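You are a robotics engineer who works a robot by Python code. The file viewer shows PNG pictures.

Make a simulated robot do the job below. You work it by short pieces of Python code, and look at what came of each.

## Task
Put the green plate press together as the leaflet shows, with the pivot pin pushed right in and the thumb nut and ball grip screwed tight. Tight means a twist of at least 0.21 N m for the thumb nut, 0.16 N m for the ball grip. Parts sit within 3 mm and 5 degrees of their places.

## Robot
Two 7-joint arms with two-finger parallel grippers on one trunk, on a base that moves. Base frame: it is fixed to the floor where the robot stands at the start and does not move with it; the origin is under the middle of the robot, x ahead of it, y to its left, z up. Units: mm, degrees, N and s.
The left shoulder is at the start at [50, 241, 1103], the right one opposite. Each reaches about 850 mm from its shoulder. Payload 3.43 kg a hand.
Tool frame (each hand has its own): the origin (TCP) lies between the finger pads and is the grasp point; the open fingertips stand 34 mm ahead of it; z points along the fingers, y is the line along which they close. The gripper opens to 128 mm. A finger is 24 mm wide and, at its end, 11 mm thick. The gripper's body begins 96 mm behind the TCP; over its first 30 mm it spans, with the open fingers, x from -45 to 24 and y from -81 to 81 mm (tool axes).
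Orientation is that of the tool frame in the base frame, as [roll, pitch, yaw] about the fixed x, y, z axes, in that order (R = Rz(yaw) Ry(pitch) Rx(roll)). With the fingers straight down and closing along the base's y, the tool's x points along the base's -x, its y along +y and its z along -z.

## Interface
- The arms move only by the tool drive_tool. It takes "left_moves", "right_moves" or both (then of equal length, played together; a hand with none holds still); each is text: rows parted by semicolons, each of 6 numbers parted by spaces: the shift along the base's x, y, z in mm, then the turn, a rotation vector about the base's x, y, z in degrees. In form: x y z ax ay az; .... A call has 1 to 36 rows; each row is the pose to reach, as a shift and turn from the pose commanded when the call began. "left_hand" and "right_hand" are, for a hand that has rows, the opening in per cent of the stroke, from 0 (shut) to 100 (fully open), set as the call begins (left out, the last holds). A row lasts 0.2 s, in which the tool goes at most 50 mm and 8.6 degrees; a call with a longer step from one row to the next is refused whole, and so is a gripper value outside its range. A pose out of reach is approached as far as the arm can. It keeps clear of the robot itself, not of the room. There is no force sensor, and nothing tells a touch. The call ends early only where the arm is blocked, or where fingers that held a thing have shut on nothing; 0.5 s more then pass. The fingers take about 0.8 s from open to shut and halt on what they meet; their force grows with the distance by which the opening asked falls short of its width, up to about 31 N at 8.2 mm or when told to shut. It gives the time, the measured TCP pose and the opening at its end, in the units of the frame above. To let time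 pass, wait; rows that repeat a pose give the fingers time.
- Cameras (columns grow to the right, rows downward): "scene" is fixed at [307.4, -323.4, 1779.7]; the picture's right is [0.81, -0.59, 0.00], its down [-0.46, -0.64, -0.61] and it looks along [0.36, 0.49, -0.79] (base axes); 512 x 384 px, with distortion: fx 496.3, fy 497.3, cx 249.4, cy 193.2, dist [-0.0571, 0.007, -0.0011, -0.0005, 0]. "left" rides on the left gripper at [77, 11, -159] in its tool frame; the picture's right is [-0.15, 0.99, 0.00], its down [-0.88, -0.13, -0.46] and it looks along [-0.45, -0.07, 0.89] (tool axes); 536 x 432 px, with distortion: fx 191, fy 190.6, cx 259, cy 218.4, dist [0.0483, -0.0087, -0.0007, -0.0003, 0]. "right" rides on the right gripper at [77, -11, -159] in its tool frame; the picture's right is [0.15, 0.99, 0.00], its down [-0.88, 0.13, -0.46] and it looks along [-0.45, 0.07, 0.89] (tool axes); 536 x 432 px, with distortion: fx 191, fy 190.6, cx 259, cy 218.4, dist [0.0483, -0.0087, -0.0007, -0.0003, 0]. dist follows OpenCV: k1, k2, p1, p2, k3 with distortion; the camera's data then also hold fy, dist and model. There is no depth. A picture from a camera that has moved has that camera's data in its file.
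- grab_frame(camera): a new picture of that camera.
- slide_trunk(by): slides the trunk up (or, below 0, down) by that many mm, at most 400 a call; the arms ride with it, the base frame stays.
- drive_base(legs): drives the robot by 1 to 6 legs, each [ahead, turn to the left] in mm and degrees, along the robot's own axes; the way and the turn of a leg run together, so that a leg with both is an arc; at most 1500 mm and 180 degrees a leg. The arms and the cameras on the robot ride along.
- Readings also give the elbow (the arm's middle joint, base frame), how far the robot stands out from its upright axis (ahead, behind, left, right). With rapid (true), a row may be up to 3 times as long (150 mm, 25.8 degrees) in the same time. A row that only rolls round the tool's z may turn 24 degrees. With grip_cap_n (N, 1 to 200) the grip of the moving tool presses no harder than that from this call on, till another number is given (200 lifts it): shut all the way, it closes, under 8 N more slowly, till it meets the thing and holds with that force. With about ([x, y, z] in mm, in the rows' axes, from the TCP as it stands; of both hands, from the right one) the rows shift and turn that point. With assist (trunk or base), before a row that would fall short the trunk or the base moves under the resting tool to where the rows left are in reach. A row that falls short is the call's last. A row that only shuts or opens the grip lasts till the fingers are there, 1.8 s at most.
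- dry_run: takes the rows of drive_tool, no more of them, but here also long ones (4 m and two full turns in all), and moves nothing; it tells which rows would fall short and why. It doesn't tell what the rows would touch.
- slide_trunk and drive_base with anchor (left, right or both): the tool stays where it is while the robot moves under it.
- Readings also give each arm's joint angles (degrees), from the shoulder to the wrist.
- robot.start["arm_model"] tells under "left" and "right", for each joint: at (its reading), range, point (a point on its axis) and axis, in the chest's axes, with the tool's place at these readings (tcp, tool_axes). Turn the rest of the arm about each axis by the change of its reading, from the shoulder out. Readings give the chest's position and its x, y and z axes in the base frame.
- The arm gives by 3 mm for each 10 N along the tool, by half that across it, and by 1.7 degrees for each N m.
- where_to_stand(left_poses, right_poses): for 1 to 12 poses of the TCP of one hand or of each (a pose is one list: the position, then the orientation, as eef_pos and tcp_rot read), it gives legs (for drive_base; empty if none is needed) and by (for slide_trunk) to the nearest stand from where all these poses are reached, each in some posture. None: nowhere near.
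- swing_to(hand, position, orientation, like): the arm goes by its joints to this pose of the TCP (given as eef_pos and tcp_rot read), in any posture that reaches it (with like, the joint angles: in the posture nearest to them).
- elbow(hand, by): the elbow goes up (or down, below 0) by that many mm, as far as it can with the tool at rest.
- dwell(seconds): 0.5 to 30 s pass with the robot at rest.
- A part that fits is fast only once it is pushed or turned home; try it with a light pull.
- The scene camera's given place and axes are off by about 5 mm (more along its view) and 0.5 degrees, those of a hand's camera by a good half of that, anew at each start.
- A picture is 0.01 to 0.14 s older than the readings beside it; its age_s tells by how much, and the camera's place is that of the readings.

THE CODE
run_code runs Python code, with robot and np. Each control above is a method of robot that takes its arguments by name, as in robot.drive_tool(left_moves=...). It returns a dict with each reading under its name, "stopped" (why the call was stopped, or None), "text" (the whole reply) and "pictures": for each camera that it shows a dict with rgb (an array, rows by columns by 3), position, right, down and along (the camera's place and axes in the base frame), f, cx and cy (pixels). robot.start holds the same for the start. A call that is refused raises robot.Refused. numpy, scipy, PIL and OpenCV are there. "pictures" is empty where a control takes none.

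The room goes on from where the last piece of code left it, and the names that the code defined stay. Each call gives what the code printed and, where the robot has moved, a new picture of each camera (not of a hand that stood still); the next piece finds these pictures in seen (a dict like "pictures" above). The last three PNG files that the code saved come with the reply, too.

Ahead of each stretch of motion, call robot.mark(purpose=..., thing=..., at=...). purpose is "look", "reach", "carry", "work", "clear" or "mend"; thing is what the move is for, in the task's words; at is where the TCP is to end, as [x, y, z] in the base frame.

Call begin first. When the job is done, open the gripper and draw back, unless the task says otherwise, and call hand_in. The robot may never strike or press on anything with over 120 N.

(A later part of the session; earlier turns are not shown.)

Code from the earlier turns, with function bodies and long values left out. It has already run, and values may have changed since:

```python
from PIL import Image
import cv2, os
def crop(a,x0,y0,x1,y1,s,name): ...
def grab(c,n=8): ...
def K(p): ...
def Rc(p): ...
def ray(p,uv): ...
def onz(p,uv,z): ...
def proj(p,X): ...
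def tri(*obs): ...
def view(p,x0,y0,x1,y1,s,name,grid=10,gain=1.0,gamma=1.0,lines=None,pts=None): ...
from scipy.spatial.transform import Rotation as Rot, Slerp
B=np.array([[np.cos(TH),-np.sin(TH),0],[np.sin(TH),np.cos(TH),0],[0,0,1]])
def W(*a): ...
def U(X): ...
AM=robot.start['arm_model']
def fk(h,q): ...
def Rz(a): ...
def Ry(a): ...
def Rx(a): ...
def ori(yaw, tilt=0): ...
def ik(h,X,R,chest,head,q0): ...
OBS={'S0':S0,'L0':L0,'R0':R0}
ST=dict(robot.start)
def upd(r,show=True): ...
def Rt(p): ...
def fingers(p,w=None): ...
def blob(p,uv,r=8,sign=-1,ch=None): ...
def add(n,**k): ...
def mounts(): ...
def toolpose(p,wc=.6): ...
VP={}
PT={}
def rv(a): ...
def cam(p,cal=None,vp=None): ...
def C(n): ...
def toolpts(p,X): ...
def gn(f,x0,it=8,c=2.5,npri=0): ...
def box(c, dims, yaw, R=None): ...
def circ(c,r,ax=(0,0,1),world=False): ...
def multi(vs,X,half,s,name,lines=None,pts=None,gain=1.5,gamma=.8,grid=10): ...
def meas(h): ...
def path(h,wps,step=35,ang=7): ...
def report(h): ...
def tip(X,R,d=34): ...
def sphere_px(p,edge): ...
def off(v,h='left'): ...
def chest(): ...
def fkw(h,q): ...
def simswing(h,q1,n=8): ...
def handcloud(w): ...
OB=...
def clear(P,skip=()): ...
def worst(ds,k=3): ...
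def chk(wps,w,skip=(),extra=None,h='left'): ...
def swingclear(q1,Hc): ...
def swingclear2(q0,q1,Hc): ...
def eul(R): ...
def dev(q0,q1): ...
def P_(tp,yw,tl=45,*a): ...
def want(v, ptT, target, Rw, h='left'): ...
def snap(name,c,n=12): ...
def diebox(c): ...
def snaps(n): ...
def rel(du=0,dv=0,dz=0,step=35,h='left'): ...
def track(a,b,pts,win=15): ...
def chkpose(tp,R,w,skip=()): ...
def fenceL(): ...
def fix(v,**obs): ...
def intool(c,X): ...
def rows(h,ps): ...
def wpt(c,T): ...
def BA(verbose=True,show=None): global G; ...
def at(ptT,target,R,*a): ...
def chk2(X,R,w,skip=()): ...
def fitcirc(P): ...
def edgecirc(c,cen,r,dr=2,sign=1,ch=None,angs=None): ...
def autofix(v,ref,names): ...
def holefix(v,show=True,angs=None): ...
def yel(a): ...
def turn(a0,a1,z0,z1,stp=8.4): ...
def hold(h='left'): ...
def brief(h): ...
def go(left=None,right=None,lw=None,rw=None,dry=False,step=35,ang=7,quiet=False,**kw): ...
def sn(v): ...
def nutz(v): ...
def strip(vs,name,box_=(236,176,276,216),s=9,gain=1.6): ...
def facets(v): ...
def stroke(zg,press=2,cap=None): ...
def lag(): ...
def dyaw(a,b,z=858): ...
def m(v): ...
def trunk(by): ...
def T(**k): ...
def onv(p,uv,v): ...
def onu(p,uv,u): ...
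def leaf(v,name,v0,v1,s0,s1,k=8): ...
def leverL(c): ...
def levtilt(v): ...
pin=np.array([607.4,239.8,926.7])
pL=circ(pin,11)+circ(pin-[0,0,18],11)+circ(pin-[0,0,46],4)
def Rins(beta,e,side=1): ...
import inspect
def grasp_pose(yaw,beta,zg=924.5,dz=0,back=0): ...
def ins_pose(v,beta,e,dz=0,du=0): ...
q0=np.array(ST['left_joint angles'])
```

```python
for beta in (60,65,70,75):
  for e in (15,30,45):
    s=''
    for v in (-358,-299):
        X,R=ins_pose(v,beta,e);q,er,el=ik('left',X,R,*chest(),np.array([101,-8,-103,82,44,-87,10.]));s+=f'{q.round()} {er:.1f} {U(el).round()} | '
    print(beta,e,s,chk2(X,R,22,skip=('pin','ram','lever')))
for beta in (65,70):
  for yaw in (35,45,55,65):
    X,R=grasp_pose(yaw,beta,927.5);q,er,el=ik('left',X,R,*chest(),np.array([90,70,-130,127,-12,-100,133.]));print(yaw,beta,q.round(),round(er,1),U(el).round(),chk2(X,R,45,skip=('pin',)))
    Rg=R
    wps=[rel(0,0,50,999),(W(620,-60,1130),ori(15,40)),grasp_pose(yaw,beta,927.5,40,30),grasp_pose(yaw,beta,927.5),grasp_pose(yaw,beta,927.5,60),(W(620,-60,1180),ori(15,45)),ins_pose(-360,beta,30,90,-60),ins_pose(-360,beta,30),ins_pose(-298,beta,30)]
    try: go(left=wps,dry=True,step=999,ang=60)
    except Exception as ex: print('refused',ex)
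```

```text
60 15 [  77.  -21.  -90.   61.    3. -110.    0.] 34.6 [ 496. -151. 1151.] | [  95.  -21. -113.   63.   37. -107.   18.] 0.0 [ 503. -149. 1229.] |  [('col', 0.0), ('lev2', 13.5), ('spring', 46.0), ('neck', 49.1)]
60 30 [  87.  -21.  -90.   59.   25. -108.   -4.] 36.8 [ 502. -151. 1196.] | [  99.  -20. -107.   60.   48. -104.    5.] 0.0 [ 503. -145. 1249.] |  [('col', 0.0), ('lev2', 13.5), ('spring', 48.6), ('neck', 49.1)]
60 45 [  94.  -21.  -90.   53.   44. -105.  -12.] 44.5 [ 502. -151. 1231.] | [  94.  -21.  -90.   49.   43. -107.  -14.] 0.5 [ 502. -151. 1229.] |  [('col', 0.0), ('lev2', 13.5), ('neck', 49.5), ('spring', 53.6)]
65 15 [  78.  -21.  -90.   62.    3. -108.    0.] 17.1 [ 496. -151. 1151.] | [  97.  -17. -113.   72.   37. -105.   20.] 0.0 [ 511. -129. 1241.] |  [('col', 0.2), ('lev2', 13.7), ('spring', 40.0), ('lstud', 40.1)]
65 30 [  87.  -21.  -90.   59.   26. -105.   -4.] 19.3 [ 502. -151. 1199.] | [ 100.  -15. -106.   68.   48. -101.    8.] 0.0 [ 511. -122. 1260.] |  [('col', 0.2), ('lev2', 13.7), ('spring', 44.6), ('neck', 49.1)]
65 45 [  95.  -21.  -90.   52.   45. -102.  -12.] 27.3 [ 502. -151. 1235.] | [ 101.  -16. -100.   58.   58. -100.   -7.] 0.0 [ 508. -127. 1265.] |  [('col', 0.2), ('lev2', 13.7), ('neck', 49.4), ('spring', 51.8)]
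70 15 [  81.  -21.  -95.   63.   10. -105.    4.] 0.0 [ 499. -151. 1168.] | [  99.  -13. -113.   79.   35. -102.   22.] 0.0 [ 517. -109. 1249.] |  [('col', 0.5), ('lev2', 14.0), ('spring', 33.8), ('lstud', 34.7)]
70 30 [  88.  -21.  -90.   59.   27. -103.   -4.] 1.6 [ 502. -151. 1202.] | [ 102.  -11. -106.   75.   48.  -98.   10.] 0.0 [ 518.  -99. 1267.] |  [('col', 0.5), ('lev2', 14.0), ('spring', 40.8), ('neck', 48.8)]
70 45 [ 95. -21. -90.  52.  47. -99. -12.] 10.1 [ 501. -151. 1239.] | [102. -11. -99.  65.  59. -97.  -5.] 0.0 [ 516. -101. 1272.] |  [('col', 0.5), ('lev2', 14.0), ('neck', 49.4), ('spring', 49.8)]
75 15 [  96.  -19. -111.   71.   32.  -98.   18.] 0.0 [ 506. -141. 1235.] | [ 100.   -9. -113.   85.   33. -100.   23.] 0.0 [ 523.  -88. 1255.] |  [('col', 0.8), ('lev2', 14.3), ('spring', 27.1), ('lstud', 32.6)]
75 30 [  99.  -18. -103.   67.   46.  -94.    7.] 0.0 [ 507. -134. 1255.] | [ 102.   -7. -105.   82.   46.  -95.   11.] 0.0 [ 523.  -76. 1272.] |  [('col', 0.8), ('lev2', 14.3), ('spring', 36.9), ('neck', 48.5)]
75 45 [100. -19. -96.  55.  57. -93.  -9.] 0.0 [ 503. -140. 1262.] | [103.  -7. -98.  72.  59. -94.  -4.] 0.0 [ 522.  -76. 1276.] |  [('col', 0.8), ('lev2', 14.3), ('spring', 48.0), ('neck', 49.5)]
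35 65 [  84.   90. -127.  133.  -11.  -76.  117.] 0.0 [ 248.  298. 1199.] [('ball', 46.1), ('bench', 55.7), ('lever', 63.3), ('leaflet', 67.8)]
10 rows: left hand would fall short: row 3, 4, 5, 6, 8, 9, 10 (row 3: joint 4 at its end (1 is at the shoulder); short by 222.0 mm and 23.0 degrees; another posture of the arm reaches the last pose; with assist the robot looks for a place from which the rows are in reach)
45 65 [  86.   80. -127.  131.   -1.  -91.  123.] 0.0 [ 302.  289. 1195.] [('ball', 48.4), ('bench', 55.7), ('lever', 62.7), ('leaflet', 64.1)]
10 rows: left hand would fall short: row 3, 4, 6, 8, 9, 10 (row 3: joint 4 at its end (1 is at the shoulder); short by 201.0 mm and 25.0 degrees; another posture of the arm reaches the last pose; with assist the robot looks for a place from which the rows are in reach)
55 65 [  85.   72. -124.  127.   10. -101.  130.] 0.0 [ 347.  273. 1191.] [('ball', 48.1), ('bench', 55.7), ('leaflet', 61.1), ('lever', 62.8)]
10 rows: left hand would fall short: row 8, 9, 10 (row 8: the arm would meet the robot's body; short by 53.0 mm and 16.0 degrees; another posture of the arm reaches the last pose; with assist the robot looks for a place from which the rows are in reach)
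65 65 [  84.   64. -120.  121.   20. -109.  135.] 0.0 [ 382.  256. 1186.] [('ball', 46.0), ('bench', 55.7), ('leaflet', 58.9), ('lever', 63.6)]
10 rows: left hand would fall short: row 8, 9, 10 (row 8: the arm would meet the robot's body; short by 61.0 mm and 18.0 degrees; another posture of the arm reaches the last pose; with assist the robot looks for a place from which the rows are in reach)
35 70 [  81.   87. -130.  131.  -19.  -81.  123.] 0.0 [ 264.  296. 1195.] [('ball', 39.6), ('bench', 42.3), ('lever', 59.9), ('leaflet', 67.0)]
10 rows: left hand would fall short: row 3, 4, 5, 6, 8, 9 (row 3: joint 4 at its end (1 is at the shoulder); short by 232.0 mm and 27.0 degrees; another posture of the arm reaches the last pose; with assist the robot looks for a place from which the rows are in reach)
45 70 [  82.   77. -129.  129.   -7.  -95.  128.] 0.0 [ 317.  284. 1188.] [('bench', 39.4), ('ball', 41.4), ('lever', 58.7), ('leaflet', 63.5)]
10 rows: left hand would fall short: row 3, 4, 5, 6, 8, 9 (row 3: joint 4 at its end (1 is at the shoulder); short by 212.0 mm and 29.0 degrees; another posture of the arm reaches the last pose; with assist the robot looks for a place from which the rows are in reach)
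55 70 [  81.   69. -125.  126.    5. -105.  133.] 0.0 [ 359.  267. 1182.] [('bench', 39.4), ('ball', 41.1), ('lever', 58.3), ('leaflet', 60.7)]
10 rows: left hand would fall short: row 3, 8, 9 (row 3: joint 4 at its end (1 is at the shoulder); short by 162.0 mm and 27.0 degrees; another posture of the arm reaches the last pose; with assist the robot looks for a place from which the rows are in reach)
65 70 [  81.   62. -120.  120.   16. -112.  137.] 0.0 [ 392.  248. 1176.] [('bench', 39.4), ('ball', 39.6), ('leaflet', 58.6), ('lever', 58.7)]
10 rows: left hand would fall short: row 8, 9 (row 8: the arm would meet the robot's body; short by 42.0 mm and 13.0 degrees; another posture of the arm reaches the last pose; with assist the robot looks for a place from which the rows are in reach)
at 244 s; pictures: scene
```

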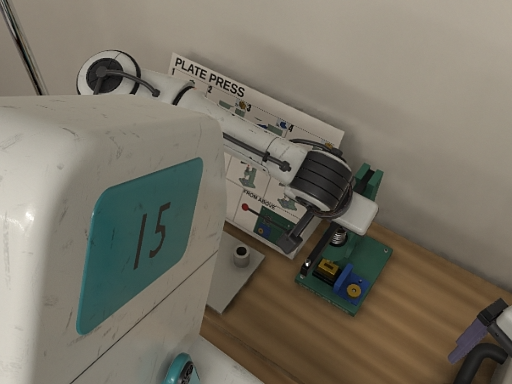

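```python
import io,contextlib
def dr(wps,h='left',step=120,ang=25):
    ps=path(h,wps,step,ang)
    try: r=robot.dry_run(**{h+'_moves':rows(h,ps)});return len(ps),r['text'][:170]
    except Exception as ex: return len(ps),'refused '+str(ex)[:100]
for beta in (72,76,80,85):
  for e in (15,30,45):
    print(beta,e,dr([rel(0,0,50,999),ins_pose(-340,beta,e,70,-20),ins_pose(-356,beta,e),ins_pose(-298,beta,e)]))
print({k:v for k,v in ST.items() if k not in('text','arm_model')})
r=robot.dry_run(left_moves='0 0 50 0 0 0');print(r)
```

```text
72 15 (7, "left hand would fall short: row 5, 6 (row 5: the arm would meet the robot's body; short by 14.0 mm and 11.0 degrees; another posture of the arm reaches the last pose; wit")
72 30 (7, "left hand would fall short: row 6 (row 6: the arm would meet the robot's body; short by 60.0 mm and 0.0 degrees; another posture of the arm reaches the last pose; with as")
72 45 (7, "left hand would fall short: row 5, 6 (row 5: the arm would meet the robot's body; short by 4.0 mm and 3.0 degrees; another posture of the arm reaches the last pose; with ")
76 15 (7, "left hand would fall short: row 6 (row 6: the arm would meet the robot's body; short by 25.0 mm and 0.0 degrees; another posture of the arm reaches the last pose; with as")
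76 30 (7, 'every row is in reach')
76 45 (7, 'every row is in reach')
80 15 (7, 'every row is in reach')
80 30 (7, 'every row is in reach')
80 45 (7, 'every row is in reach')
85 15 (7, 'every row is in reach')
85 30 (7, 'every row is in reach')
85 45 (7, 'every row is in reach')
{'stopped': None, 'clock': 244.1, 'left_eef_pos': [707.4, -27.7, 1098.3], 'left_tcp_rot': [179.9, 27.9, -160.3], 'left_width': 21.9, 'left_joint angles': [114.0, 13.5, -98.7, 100.5, 84.4, -82.4, 89.5], 'left_elbow': [466.1, 201.3, 1335.0], 'right_eef_pos': [643.9, -376.6, 1190.0], 'right_tcp_rot': [179.9, -0.1, 174.8], 'right_width': 128.1, 'right_joint angles': [135.7, 67.7, -99.3, 116.7, -58.5, 111.1, -103.3], 'right_elbow': [539.1, -632.4, 1307.5], 'trunk travel left (down, up)': [-384.0, 17.0], 'robot x, y, heading': [242.0, -181.0, 17.3], 'stands out': [518.0, 280.0, 347.0, 585.0], 'chest position': [241.3, -179.8, 1212.1], 'chest axes': [[0.9525, 0.3046, 0.0004], [-0.3046, 0.9525, 0.0], [-0.0004, -0.0001, 1.0]], 'pictures': {'scene': {'position': array([ 307.4, -323.4, 1779.7]), 'right': array([ 0.81, -0.59,  0.  ]), 'down': array([-0.46, -0.64, -0.61]), 'along': array([ 0.36,  0.49, -0.79]), 'f': 496.3, 'cx': 249.4, 'cy': 193.2, 'fy': 497.3, 'dist': array([-0.06,  0.01, -0.  , -0.  ,  0.  ]), 'model': 'radial', 'age_s': 0.031, 'rgb': array([[[ 43,  39,  36],
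        [ 44,  40,  37],
        [ 46,  42,  39],
        ...,
        [176, 168, 152],
        [176, 167, 153],
        [176, 166, 152]],

       [[ 43,  41,  37],
        [ 44,  42,  38],
        [ 44,  42,  39],
        ...,
        [175, 168, 152],
        [176, 167, 152],
        [178, 168, 153]],

       [[ 40,  39,  35],
        [ 41,  40,  37],
        [ 44,  42,  38],
        ...,
        [175, 168, 152],
        [176, 168, 153],
        [177, 168, 152]],

       ...,

       [[114, 180, 157],
        [137, 188, 170],
        [ 16,  45,  31],
        ...,
        [153, 146, 132],
        [151, 145, 130],
        [149, 142, 128]],

       [[  9,  59,  39],
        [188, 244, 223],
        [ 79, 120, 102],
        ...,
        [151, 145, 130],
        [150, 144, 129],
        [148, 142, 126]],

       [[ 10,  48,  30],
        [142, 199, 177],
        [ 93, 141, 121],
        ...,
        [151, 145, 130],
        [150, 145, 129],
        [147, 142, 126]]], shape=(384, 512, 3), dtype=uint8)}, 'right': {'position': array([ 224.9,  -51.6, 1385.9]), 'right': array([-0.15,  0.99,  0.  ]), 'down': array([0.88, 0.13, 0.46]), 'along': array([ 0.45,  0.07, -0.89]), 'f': 191.0, 'cx': 259.0, 'cy': 218.4, 'fy': 190.6, 'dist': array([ 0.05, -0.01, -0.  , -0.  ,  0.  ]), 'model': 'radial', 'age_s': 0.045, 'rgb': array([[[ 13,   7,   5],
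        [ 12,   6,   3],
        [ 12,   5,   3],
        ...,
        [123, 116, 106],
        [123, 116, 106],
        [122, 115, 104]],

       [[ 13,   7,   3],
        [ 13,   6,   3],
        [ 13,   6,   3],
        ...,
        [123, 117, 106],
        [122, 115, 105],
        [123, 115, 104]],

       [[ 15,   8,   4],
        [ 13,   6,   3],
        [ 12,   5,   3],
        ...,
        [124, 117, 106],
        [123, 116, 104],
        [121, 114, 103]],

       ...,

       [[147, 139, 128],
        [148, 140, 129],
        [146, 138, 127],
        ...,
        [120, 112, 103],
        [122, 113, 103],
        [121, 112, 102]],

       [[147, 140, 128],
        [146, 138, 128],
        [146, 138, 127],
        ...,
        [121, 114, 104],
        [121, 113, 103],
        [121, 112, 102]],

       [[145, 138, 128],
        [145, 137, 127],
        [146, 138, 128],
        ...,
        [119, 113, 102],
        [121, 115, 104],
        [120, 113, 103]]], shape=(432, 536, 3), dtype=uint8)}, 'left': {'position': array([ 290.5,  338.4, 1362.1]), 'right': array([ 0.15,  0.99, -0.  ]), 'down': array([ 0.88, -0.13,  0.46]), 'along': array([ 0.45, -0.07, -0.89]), 'f': 191.0, 'cx': 259.0, 'cy': 218.4, 'fy': 190.6, 'dist': array([ 0.05, -0.01, -0.  , -0.  ,  0.  ]), 'model': 'radial', 'age_s': 0.039, 'rgb': array([[[119, 111,  93],
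        [120, 112,  95],
        [121, 112,  96],
        ...,
        [122, 108,  92],
        [122, 109,  93],
        [121, 108,  92]],

       [[120, 111,  94],
        [120, 111,  95],
        [120, 111,  95],
        ...,
        [122, 109,  92],
        [121, 108,  92],
        [122, 109,  93]],

       [[121, 111,  94],
        [120, 111,  95],
        [120, 111,  95],
        ...,
        [121, 108,  92],
        [122, 109,  92],
        [122, 109,  92]],

       ...,

       [[150, 146, 134],
        [151, 146, 135],
        [151, 146, 135],
        ...,
        [108, 102,  94],
        [109, 103,  95],
        [108, 102,  95]],

       [[151, 148, 137],
        [150, 146, 135],
        [151, 146, 135],
        ...,
        [109, 103,  95],
        [110, 104,  96],
        [109, 104,  96]],

       [[149, 147, 135],
        [150, 146, 134],
        [150, 144, 134],
        ...,
        [110, 103,  96],
        [108, 102,  95],
        [108, 103,  95]]], shape=(432, 536, 3), dtype=uint8)}}, "left joints allow a turn about the tool's z of": [260.0, -80.0], "right joints allow a turn about the tool's z of": [280.0, -70.0], 'left hand out of reach, approached as far as the arm can': 'row 1'}
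{'stopped': None, 'text': 'every row is in reach', 'every row is in reach': '', 'pictures': {}}
at 244 s; pictures: scene
```

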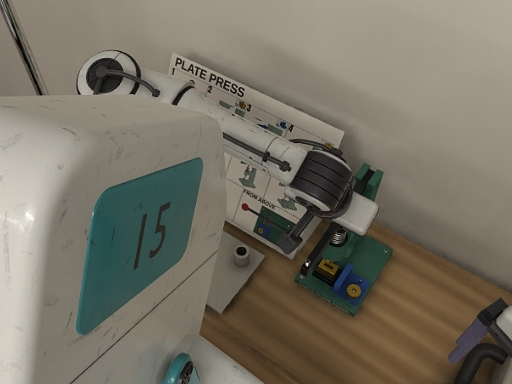

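```python
Zf=Rot.from_euler('z',180,degrees=True).as_matrix()
def rollz(R,a): return R@Rot.from_euler('z',a,degrees=True).as_matrix()
def gp(yaw,beta,side,dz=0,back=0,zg=926.):
    R=ori(yaw,beta);R=R if side>0 else R@Zf
    return (W([607,240.5,zg+dz])-R[:,2]*(25+back),R)
def ip(v,beta,e,side,dz=0,du=0):
    R=Rins(beta,e,side);return (W([776+du,v,1075.8+dz])-R[:,2]*25,R)
def jway(qa,qb,ts,lift=0):
    out=[]
    for t in ts:
        X,R,_=fkw('left',qa+(qb-qa)*t);out.append((X+[0,0,lift],R))
    return out
qn=np.array(ST['left_joint angles'])
up=rel(0,0,60,999);qu=ik('left',up[0],up[1],*chest(),qn)[0]
for side in (1,-1):
  for beta in (78,):
    for yaw in (-20,0,30,40,50):
        e=30 if side>0 else 18
        pre=gp(yaw,beta,side,40,30);qs=np.array([80,75,-130,125,-15,-100,130.-(180 if side<0 else 0)])
        if yaw<=0: qs=np.array([40,98,-105,112,100,55,-19.+(180 if side<0 else 0)])
        qp,er,_=ik('left',*pre,*chest(),qs)
        lf=gp(yaw,beta,side,60);ql=ik('left',*lf,*chest(),qp)[0]
        pi_=ip(-340,beta,e,side,80,-20);qi,er2,_=ik('left',*pi_,*chest(),np.array([101,-8,-103,82,44,-87,15.-(180 if side<0 else 0)]))
        wps=[up]+jway(qu,qp,[.25,.5,.75])+[pre,gp(yaw,beta,side),lf]+jway(ql,qi,[.25,.5,.75])+[pi_,ip(-356,beta,e,side),ip(-298,beta,e,side)]
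        print(side,beta,yaw,qp.round(),round(er,1),qi.round(),round(er2,1),dr(wps,step=150,ang=30))
        if yaw==40: print([U(w[0]).round() for w in wps])
```

```text
1 78 -20 [ 28. 109. -90. 103.  63.  54.  18.] 0.0 [111. -10. -99.  78.  53. -96.   5.] 0.0 (20, 'every row is in reach')
1 78 0 [  40.  111. -100.  123.   99.   49.  -17.] 0.0 [111. -10. -99.  78.  53. -96.   5.] 0.0 (20, "left hand would fall short: row 18 (row 18: the arm would meet the robot's body; short by 10.0 mm and 2.0 degrees; another posture of the arm reaches the last pose; with ")
1 78 30 [  73.   95. -126.  138.  -35.  -83.  123.] 0.0 [111. -10. -99.  78.  53. -96.   5.] 0.0 (19, 'every row is in reach')
1 78 40 [  76.   82. -127.  138.  -22. -101.  124.] 0.0 [111. -10. -99.  78.  53. -96.   5.] 0.0 (19, 'every row is in reach')
[array([ 657., -266., 1158.]), array([ 736., -102., 1088.]), array([ 730.,   45., 1022.]), array([664., 149., 981.]), array([566., 206., 977.]), array([588., 225., 931.]), array([588., 225., 991.]), array([ 711.,  139., 1008.]), array([ 795.,    3., 1063.]), array([ 807., -168., 1128.]), array([ 735., -345., 1168.]), array([ 755., -361., 1088.]), array([ 755., -303., 1088.])]
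1 78 50 [  52.   74.  -96.  134.  -15. -113.  119.] 0.0 [111. -10. -99.  78.  53. -96.   5.] 0.0 (19, 'every row is in reach')
-1 78 -20 [-11. 112. -65. 114.  90.  67. 170.] 60.7 [ 112.  -12. -107.   84.   46.  -97. -163.] 0.0 (30, 'left hand would fall short: row 9, 10, 11, 12, 13, 15, 16, 17, 18, 19, 20, 21, 22, 23, 24, 25, 26, 27, 28, 29, 30 (row 9: joint 7 at its end (1 is at the shoulder); short')
-1 78 0 [  40.  111. -101.  123.   99.   48.  163.] 0.0 [ 112.  -12. -107.   84.   46.  -97. -163.] 0.0 (29, 'every row is in reach')
-1 78 30 [  73.   95. -126.  138.  -35.  -83.  -57.] 0.0 [ 112.  -12. -107.   84.   46.  -97. -163.] 0.0 (21, 'every row is in reach')
-1 78 40 [  76.   82. -127.  138.  -22. -101.  -56.] 0.0 [ 112.  -12. -107.   84.   46.  -97. -163.] 0.0 (21, 'every row is in reach')
[array([ 657., -266., 1158.]), array([ 736., -102., 1088.]), array([ 730.,   45., 1023.]), array([664., 149., 981.]), array([566., 206., 977.]), array([588., 225., 931.]), array([588., 225., 991.]), array([ 707.,  128., 1005.]), array([ 786.,  -12., 1058.]), array([ 798., -179., 1122.]), array([ 733., -345., 1163.]), array([ 753., -361., 1083.]), array([ 753., -303., 1083.])]
-1 78 50 [  52.   74.  -96.  134.  -15. -113.  -61.] 0.0 [ 112.  -12. -107.   84.   46.  -97. -163.] 0.0 (21, 'every row is in reach')
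at 244 s; pictures: scene
```

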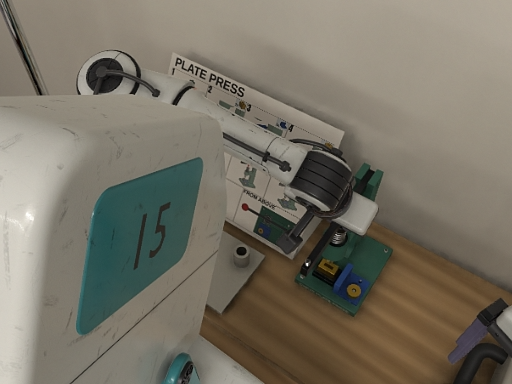

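```python
c=C('L63')
def pinT(beta,side,zt=25,top=2.,L=67,hl=15.5):
    b=np.radians(beta);d=np.array([side*np.sin(b),0,np.cos(b)]);n=np.cross(d,[0,1,0]);o=np.array([0,0,zt])-d*top
    ring=lambda s,r:[o+d*s+r*(np.cos(t)*n+np.sin(t)*np.array([0,1,0])) for t in np.linspace(0,2*np.pi,25)]
    return [np.array(x) for x in (ring(0,11),ring(hl,11),ring(hl,4),ring(L,4),[o,o+d*(L+15)])]
ims=[]
for side in (1,-1):
    view(c,200,100,320,290,5,'/tmp/t.bmp',gain=1.3,gamma=.8,lines=[toolpts(c,x) for x in pinT(80,side)]);ims.append(np.array(Image.open('/tmp/t.bmp')))
Image.fromarray(np.hstack(ims)).save('a.png')
print([k for k in OBS.keys()])
print(list(PT.keys()))
```

```text
['S0', 'L0', 'R0', 'L1', 'R1', 'S1', 'L2', 'R2', 'S2', 'L3', 'R3', 'S3', 'L4', 'L5', 'L6', 'L7', 'R7', 'S7', 'L8', 'S8', 'L9', 'S9', 'R9', 'L10', 'L11', 'R11', 'S11', 'L12', 'R12', 'S12', 'L13', 'R13', 'S13', 'L14', 'R14', 'S14', 'L15', 'R15', 'S15', 'L16', 'R16', 'S16', 'L17', 'R17', 'S17', 'L18', 'L19', 'L20', 'R20', 'S20', 'L21', 'R21', 'S21', 'L22', 'R22', 'S22', 'L23', 'R23', 'S23', 'L24', 'R24', 'S24', 'L25', 'L26', 'L27', 'R27', 'S27', 'L28', 'R28', 'S28', 'L29', 'R29', 'S29', 'L30', 'S30', 'R30', 'L31', 'L32', 'S32', 'L33', 'L34', 'S34', 'L35', 'N3a', 'N3b', 'N3c', 'N3d', 'N4a', 'N4b', 'N4c', 'N4d', 'N5a', 'N5b', 'N5c', 'N5d', 'N6a', 'N6b', 'N6c', 'N6d', 'N7a', 'N7b', 'N7c', 'N7d', 'N8a', 'N8b', 'N8c', 'N8d', 'N9a', 'N9b', 'N9c', 'N9d', 'N10a', 'N10b', 'N10c', 'N10d', 'N11a', 'N11b', 'N11c', 'N11d', 'N12a', 'N12b', 'N12c', 'N12d', 'N13a', 'N13b', 'N13c', 'N13d', 'N14a', 'N14b', 'N14c', 'N14d', 'N15a', 'N15b', 'N15c', 'N15d', 'N16a', 'N16b', 'N16c', 'N16d', 'N17a', 'N17b', 'N17c', 'N17d', 'N18a', 'N18b', 'N18c', 'N18d', 'N19a', 'N19b', 'N19c', 'N19d', 'N20a', 'N20b', 'N20c', 'N20e', 'N20f0', 'N20f1', 'N20f2',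 'N20f3', 'N21a', 'L36', 'R36', 'S36', 'L37', 'R37', 'S37', 'L38', 'L39', 'L40', 'R40', 'S40', 'L41', 'R41', 'S41', 'L42', 'R42', 'S42', 'L43', 'R43', 'S43', 'L44', 'S44', 'L45', 'R45', 'S45', 'L46', 'R46', 'S46', 'L47', 'R47', 'S47', 'L48', 'R48', 'S48', 'L49', 'R49', 'S49', 'L50', 'R50', 'S50', 'L51', 'R51', 'S51', 'L52', 'R52', 'S52', 'L53', 'R53', 'S53', 'L54', 'R54', 'S54', 'L55', 'R55', 'S55', 'L56', 'L57', 'L58', 'R58', 'S58', 'L59', 'R59', 'S59', 'L60', 'R60', 'S60', 'L61', 'R61', 'S61', 'L62', 'R62', 'S62', 'L63', 'R63', 'S63']
['nut', 'ball', 'pintop', 'trayFL', 'trayBL', 'trayFR', 'trayBR', 'die', 'fbig', 'fsmall', 'fc1', 'fc2', 'screwFL', 'screwBR', 'ring', 'baseBR', 'leafBR', 'leafTR', 'lf_knob', 'lf_nut', 'lf_pin', 'forkLBo', 'forkRBo', 'forkRBi', 'forkLBi', 'forkLFo', 'forkRFo', 'studtop', 'doweltop', 'hole', 'nest', 'lstud', 'nestbFL', 'nestbFR', 'nestbBL', 'baseFLb', 'baseFRb', 'h20b', 'h20s']
at 244 s; pictures: a.png
```

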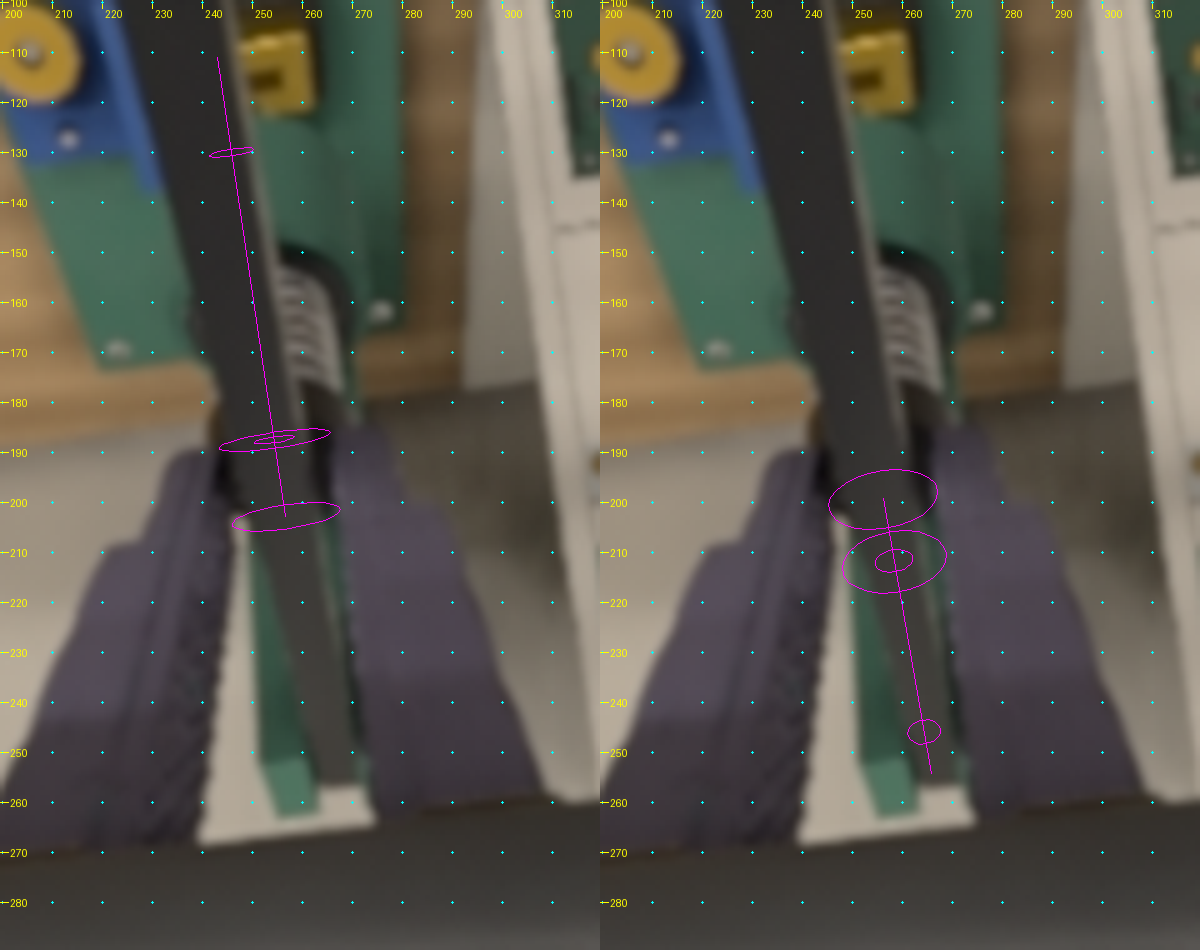

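```python
for k in ('ram','lever'): OB[k+'holder']=OB.pop(k) if k in OB else OB[k+'holder']
BETA,YG,EE=80,38,20
def o3(yaw,tilt,roll): return rollz(ori(yaw,tilt),roll)
outb=[rel(-6,0,22,12),rel(-10,0,50,28),(W(652,-200,1150),o3(5,35,25)),(W(655,-80,1100),o3(14,48,70)),(W(630,70,1020),o3(26,63,125)),gp(YG,BETA,-1,18,35)]
ret=[gp(YG,BETA,-1,30),(W(625,150,990),o3(33,75,195)),(W(665,20,1050),o3(24,68,220)),(W(695,-150,1140),o3(15,65,250)),(W(715,-260,1160),o3(12,66,265)),ip(-356,BETA,EE,-1,60,-20)]
chk(outb[2:],45,skip=('lev2','spring'))
print(dr(outb+[gp(YG,BETA,-1)]+ret+[ip(-362,BETA,EE,-1),ip(-298,BETA,EE,-1)],step=150,ang=30))
print(dr(outb+[gp(YG,BETA,-1)]+ret+[ip(-372,BETA,EE,-1),ip(-298,BETA,EE,-1)],step=150,ang=30))
print(dr(outb+[gp(YG,BETA,-1)]+ret+[ip(-362,BETA,26,-1),ip(-298,BETA,26,-1)],step=150,ang=30))
q=qn
PC=np.vstack(pinT(BETA,-1)[:4])
for X,R in [w[:2] for w in outb+[gp(YG,BETA,-1)]+ret+[ip(-362,BETA,EE,-1),ip(-298,BETA,EE,-1)]]:
    q,er,el=ik('left',X,R,*chest(),q);print(U(X).round(),q.round(),round(er,1),U(el).round(),chk2(X,R,22,skip=('pin',)),worst([clear(X+PC@R.T,('pin',))],1))
print(len(path('left',outb,40,8)))
```

```text
clearance [('pin', 24.6), ('ball', 42.8), ('head', 56.1), ('neck', 60.6)]
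(21, 'every row is in reach')
(21, 'every row is in reach')
(21, 'every row is in reach')
[ 651. -266. 1120.] [116.  13. -97. 100.  87. -84.  88.] 0.0 [ 502.   31. 1346.] [('lev2', 3.6), ('spring', 24.3), ('col', 73.5), ('head', 74.7)] [('lev2', 0.1)]
[ 647. -266. 1148.] [119.  13. -95.  98.  91. -86.  87.] 0.0 [ 495.   31. 1360.] [('lev2', 27.0), ('spring', 52.5), ('col', 83.2), ('lstud', 88.1)] [('lev2', 28.1)]
[ 652. -200. 1150.] [123.  23. -99. 111.  84. -85.  69.] 0.0 [ 477.   85. 1366.] [('lev2', 50.1), ('spring', 61.9), ('col', 84.8), ('lstud', 91.9)] [('lev2', 61.8)]
[ 655.  -80. 1100.] [ 126.   38. -117.  132.   62.  -84.   41.] 0.0 [ 443.  160. 1352.] [('leaflet', 99.6), ('lstud', 107.3), ('lev2', 108.2), ('spring', 147.9)] [('leaflet', 81.5)]
[ 630.   70. 1020.] [ 118.   54. -145.  142.   19.  -93.    3.] 3.8 [ 409.  227. 1288.] [('leaflet', 81.1), ('leverholder', 105.2), ('bench', 125.1), ('ball', 133.0)] [('leaflet', 58.9)]
[560. 204. 954.] [  85.   76. -145.  134.  -26. -104.  -47.] 0.0 [ 319.  284. 1189.] [('ball', 43.0), ('leverholder', 71.3), ('bench', 71.6), ('leaflet', 105.7)] [('bench', 27.1)]
[588. 225. 930.] [  78.   76. -136.  126.  -25.  -97.  -46.] 0.0 [ 320.  283. 1179.] [('ball', 20.4), ('bench', 47.5), ('leverholder', 54.7), ('leaflet', 70.2)] [('bench', 3.0)]
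[588. 225. 960.] [  77.   82. -129.  130.  -25.  -95.  -53.] 0.0 [ 291.  291. 1186.] [('ball', 40.4), ('bench', 77.5), ('leverholder', 80.6), ('leaflet', 85.0)] [('bench', 33.0)]
[625. 150. 990.] [  82.   73. -122.  136.  -12.  -97.  -77.] 0.0 [ 338.  277. 1186.] [('leaflet', 67.4), ('ball', 89.5), ('leverholder', 91.3), ('bench', 107.2)] [('leverholder', 46.7)]
[ 665.   20. 1050.] [  95.   53. -114.  138.   15. -103. -107.] 0.0 [ 434.  218. 1223.] [('leaflet', 63.5), ('ramholder', 128.2), ('leverholder', 149.6), ('lev2', 151.9)] [('leaflet', 68.6)]
[ 695. -150. 1140.] [ 111.   24. -104.  123.   44. -103. -137.] 0.0 [ 503.   86. 1311.] [('lev2', 48.5), ('lstud', 49.3), ('leaflet', 84.1), ('col', 90.4)] [('leaflet', 86.8)]
[ 715. -260. 1160.] [ 115.    4. -105.  104.   50.  -97. -152.] 0.0 [ 508.  -16. 1340.] [('col', 35.2), ('lev2', 39.6), ('lstud', 42.5), ('spring', 73.6)] [('col', 44.8)]
[ 733. -360. 1144.] [ 113.  -15. -110.   82.   49.  -92. -161.] 0.0 [ 496. -117. 1320.] [('col', 61.3), ('lev2', 76.4), ('wall', 89.2), ('spring', 95.1)] [('col', 38.3)]
[ 753. -366. 1084.] [ 105.  -17. -115.   76.   44.  -89. -158.] 0.0 [ 504. -131. 1278.] [('col', 64.3), ('wall', 69.2), ('lev2', 71.9), ('neck', 80.8)] [('col', 12.0)]
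[ 753. -302. 1084.] [ 108.   -7. -117.   91.   43.  -90. -154.] 0.0 [ 516.  -76. 1300.] [('col', 0.3), ('lev2', 13.8), ('spring', 23.4), ('lstud', 41.4)] [('col', -0.5)]
27
at 244 s; pictures: scene
```

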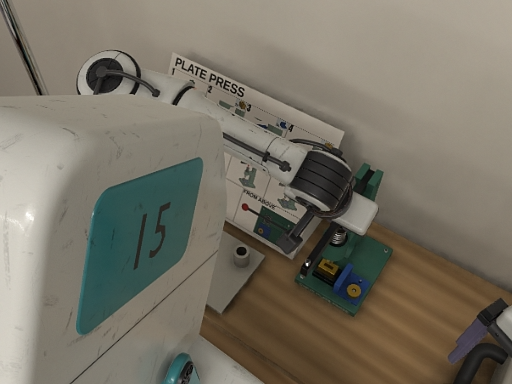

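```python
robot.mark(purpose='clear',thing='lever',at=list(outb[1][0]))
go(left=outb[:2],quiet=True)
ob2=[(W(655,-200,1148),o3(5,34,22)),(W(660,-80,1095),o3(14,45,65)),(W(640,70,1012),o3(26,58,122)),gp(YG,BETA,-1,14,32)]
chk(ob2,48)
n,t=dr(ob2,step=40,ang=8.3);print(n,t)
assert 'every row' in t
robot.mark(purpose='reach',thing='pivot pin',at=list(gp(YG,BETA,-1)[0]))
go(left=ob2,step=40,ang=8.3,lw=44)
c=snaps(64)
pinL=[circ(W(607,240.5,z),r) for z,r in((928,11),(912.5,11),(912.5,4),(881,4))] if False else None
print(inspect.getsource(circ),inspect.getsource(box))
view(c,0,0,536,432,2,'a.png',grid=50,gain=1.2,gamma=.85)
multi(['S63','S64','R63','R64'],(700,-265,1080),70,3.5,'b.png',grid=20)
```

```text
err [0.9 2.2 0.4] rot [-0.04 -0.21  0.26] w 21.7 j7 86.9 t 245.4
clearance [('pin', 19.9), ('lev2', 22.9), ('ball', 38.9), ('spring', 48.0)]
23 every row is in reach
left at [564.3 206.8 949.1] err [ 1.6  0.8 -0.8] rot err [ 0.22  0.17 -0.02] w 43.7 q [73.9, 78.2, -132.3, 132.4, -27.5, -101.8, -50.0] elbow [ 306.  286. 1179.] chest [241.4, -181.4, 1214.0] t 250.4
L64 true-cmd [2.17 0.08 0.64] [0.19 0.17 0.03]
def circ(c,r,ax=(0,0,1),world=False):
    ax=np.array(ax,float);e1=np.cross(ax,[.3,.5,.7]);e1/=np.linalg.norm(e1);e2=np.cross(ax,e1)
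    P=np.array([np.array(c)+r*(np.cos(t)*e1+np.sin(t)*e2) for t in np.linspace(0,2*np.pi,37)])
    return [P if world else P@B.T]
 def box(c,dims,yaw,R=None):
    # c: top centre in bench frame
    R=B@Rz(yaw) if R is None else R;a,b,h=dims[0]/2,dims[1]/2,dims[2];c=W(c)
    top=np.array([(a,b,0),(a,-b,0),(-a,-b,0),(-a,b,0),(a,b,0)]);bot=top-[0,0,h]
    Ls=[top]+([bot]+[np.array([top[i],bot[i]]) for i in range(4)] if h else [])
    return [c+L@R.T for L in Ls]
at 250 s; pictures: scene, left, a.png, b.png
```

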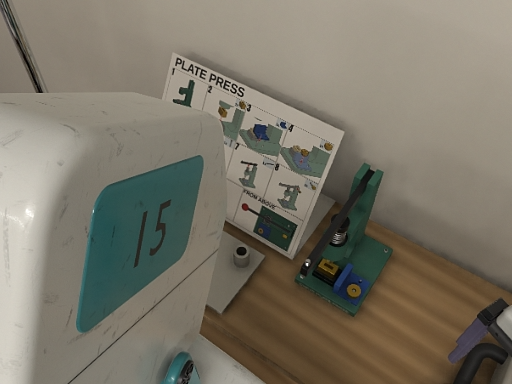

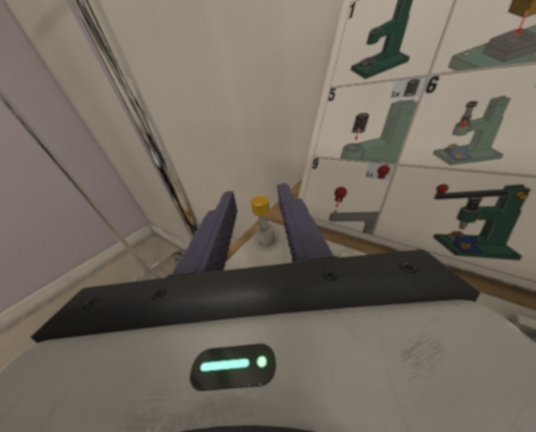

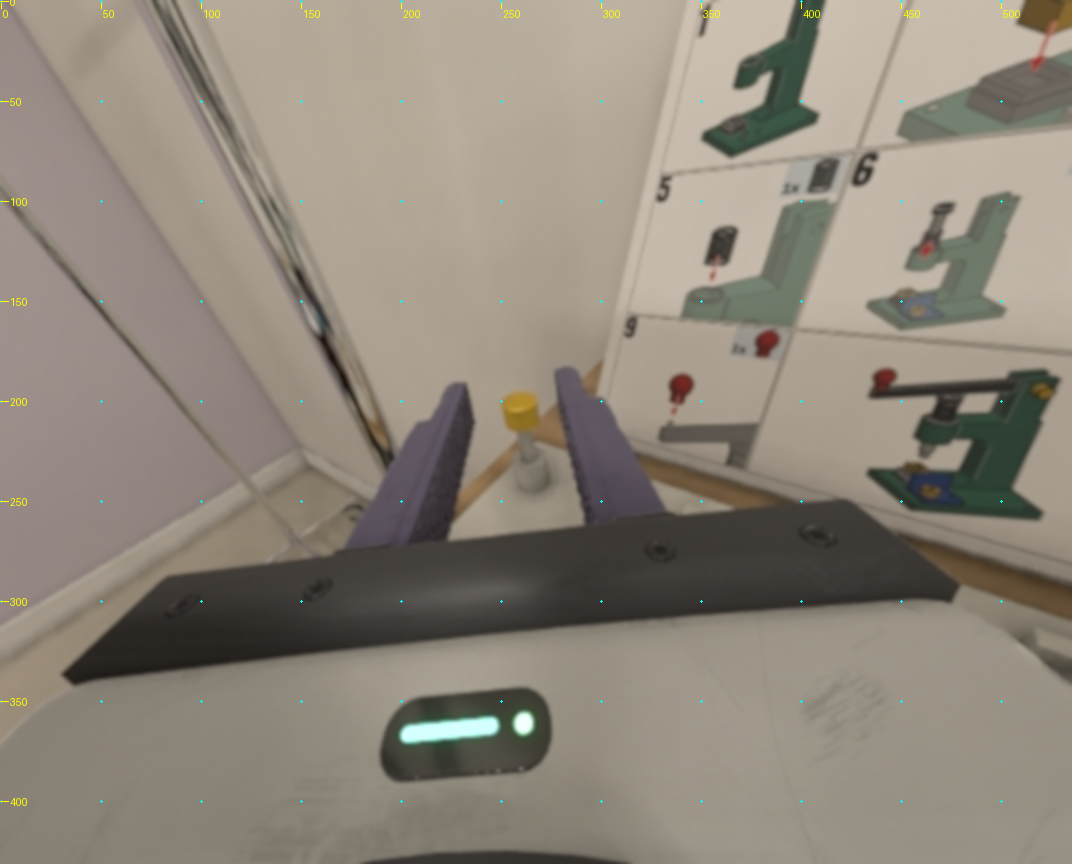

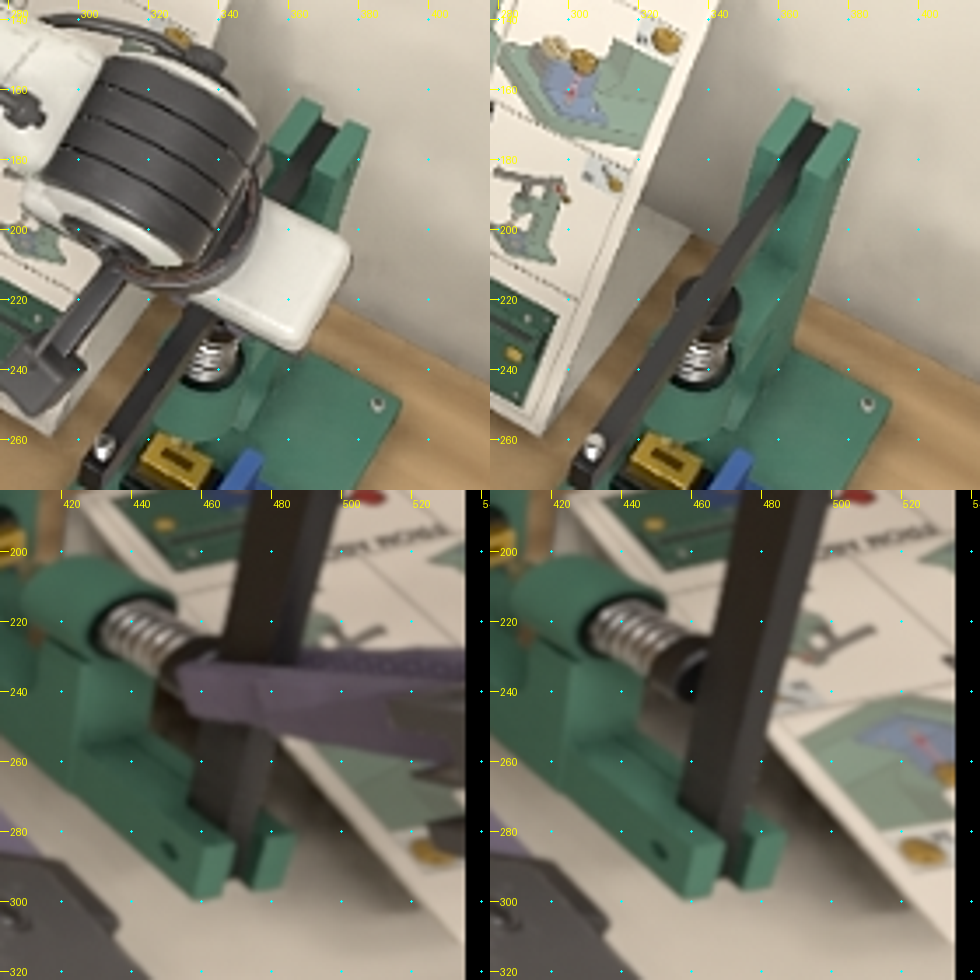

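```python
def pinO(u,v,zt=928,hl=15.5,rh=11,zc=881):
    return circ((u,v,zt),rh)+circ((u,v,zt-hl),rh)+circ((u,v,zc),4)+circ((u,v,zc),10)+circ((u,v,861),10)
view(c,225,180,295,255,8,'/tmp/t.bmp',gain=1.4,gamma=.9,lines=pinO(607,240.5)+fingers(c,43.7));a=np.array(Image.open('/tmp/t.bmp'))
view(c,225,180,295,255,8,'/tmp/t.bmp',gain=1.6,gamma=1.3);b=np.array(Image.open('/tmp/t.bmp'))
Image.fromarray(np.hstack([a,b])).save('a.png')
cand=[]
for k in OBS:
    if k[0]=='L':
        cc=C(k);uv=proj(cc,W(607,240.5,920))[0];d=np.linalg.norm(cc['position']-W(607,240.5,920))
        if 15<uv[0]<520 and 15<uv[1]<255 and d<480: cand.append((round(d),k,uv.round(),U(cc['position']).round()))
for x in sorted(cand,key=lambda x:x[0])[:20]: print(x)
```

```text
(174, 'L6', array([352., 111.]), array([ 485.,  216., 1042.]))
(182, 'L25', array([352., 239.]), array([ 489.,  266., 1057.]))
(182, 'L26', array([352., 238.]), array([ 489.,  266., 1057.]))
(208, 'L24', array([340., 220.]), array([ 488.,  264., 1089.]))
(232, 'L64', array([258., 206.]), array([ 464.,  111., 1048.]))
(436, 'L44', array([490., 226.]), array([ 536., -112., 1166.]))
(436, 'L45', array([490., 226.]), array([ 536., -112., 1166.]))
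(459, 'L43', array([462., 214.]), array([ 534., -110., 1207.]))
at 250 s; pictures: a.png
```

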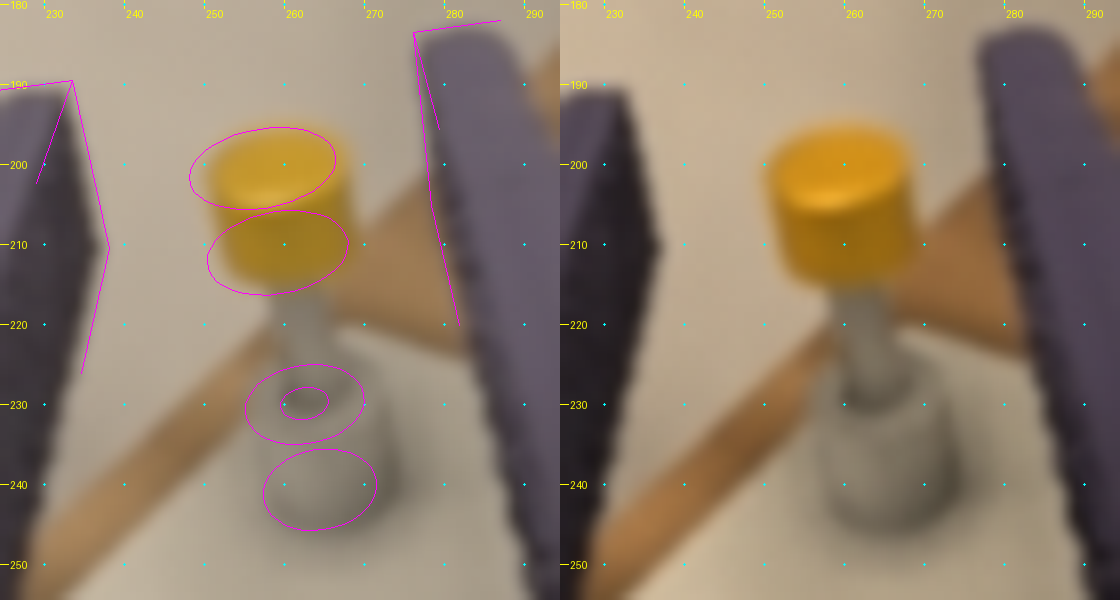

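```python
multi(['L6','L25','L24','L64'],(607,240.5,900),36,7,'a.png',gain=1.4,gamma=1.1,lines=circ((608.3,239.5,928),11)+circ((608.3,239.5,913),11))
multi(['L6','L25','L24','L44'],(607,240.5,900),36,7,'b.png',gain=1.5,gamma=1.3)
print(OBS['L64'].keys(),{k:VP.get(k) for k in('L6','L25','L24','L44')})
```

```text
dict_keys(['position', 'right', 'down', 'along', 'f', 'cx', 'cy', 'fy', 'dist', 'model', 'age_s', 'rgb', 'tcp', 'rot', 'w', 'cam', 'cmd']) {'L6': array([ 0.05,  0.1 , -0.13, -0.  ,  0.  ,  0.01]), 'L25': None, 'L24': None, 'L44': None}
at 250 s; pictures: a.png, b.png
```

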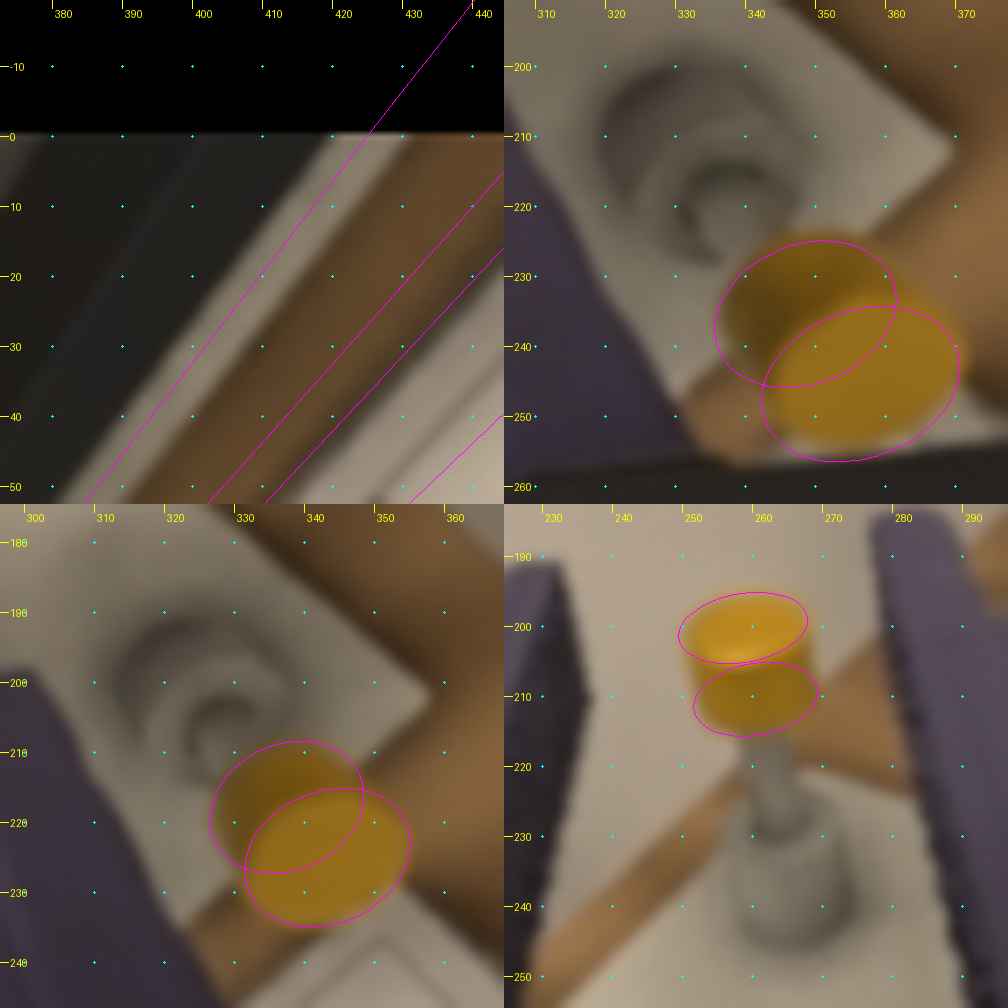

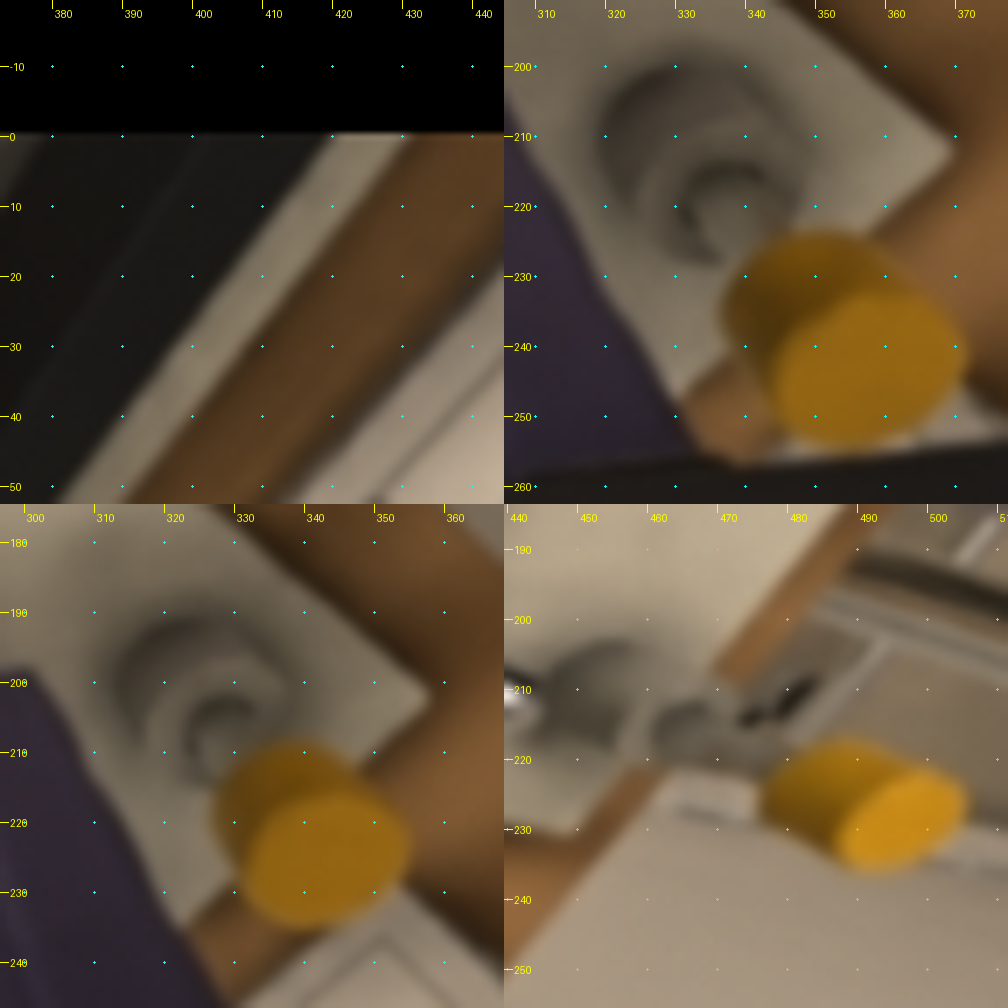

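```python
print(T(L25=(358,243.7),L24=(343.3,225.3),L64=(259.2,200.4)))
print(T(L25=(358,243.7),L24=(343.3,225.3),L64=(259.2,200.4),L44=(496.2,228.6)))
print(T(L25=(336.7,220.5),L24=(328.8,208),L64=(263.5,227.7)))
def ymask(p,x0,y0,x1,y1):
    a=p['rgb'][y0:y1,x0:x1].astype(float);return (a[...,0]-a[...,2])/(a[...,0]+1)
from scipy.spatial import ConvexHull
def render_hull(c,P,x0,y0,x1,y1,s=8,blur=0.9):
    uv=proj(c,P);h=uv[ConvexHull(uv).vertices];im=np.zeros(((y1-y0)*s,(x1-x0)*s),np.uint8)
    cv2.fillConvexPoly(im,np.round(((h-[x0,y0]+.5)*s-.5)*16).astype(np.int32),255,cv2.LINE_AA,4)
    return cv2.GaussianBlur(cv2.resize(im.astype(np.float32)/255,(x1-x0,y1-y0),interpolation=cv2.INTER_AREA),(0,0),blur)
multi(['L26','L25','L24','L64'],(607,240.5,900),36,7,'a.png',gain=1.5,gamma=1.3,lines=circ((608.3,239.6,928.3),11)+circ((608.3,239.6,912.3),11)+circ((608.3,239.6,884),5.5)+circ((608.3,239.6,884),11)+circ((608.3,239.6,861),11))
```

```text
(array([609.9, 240.3, 926. ]), [1.0, 1.0, 0.2])
(array([607.8, 240.2, 927.7]), [1.5, 0.9, 1.4, 1.7])
(array([608.8, 239.3, 884.5]), [0.5, 1.0, 0.5])
at 250 s; pictures: a.png
```

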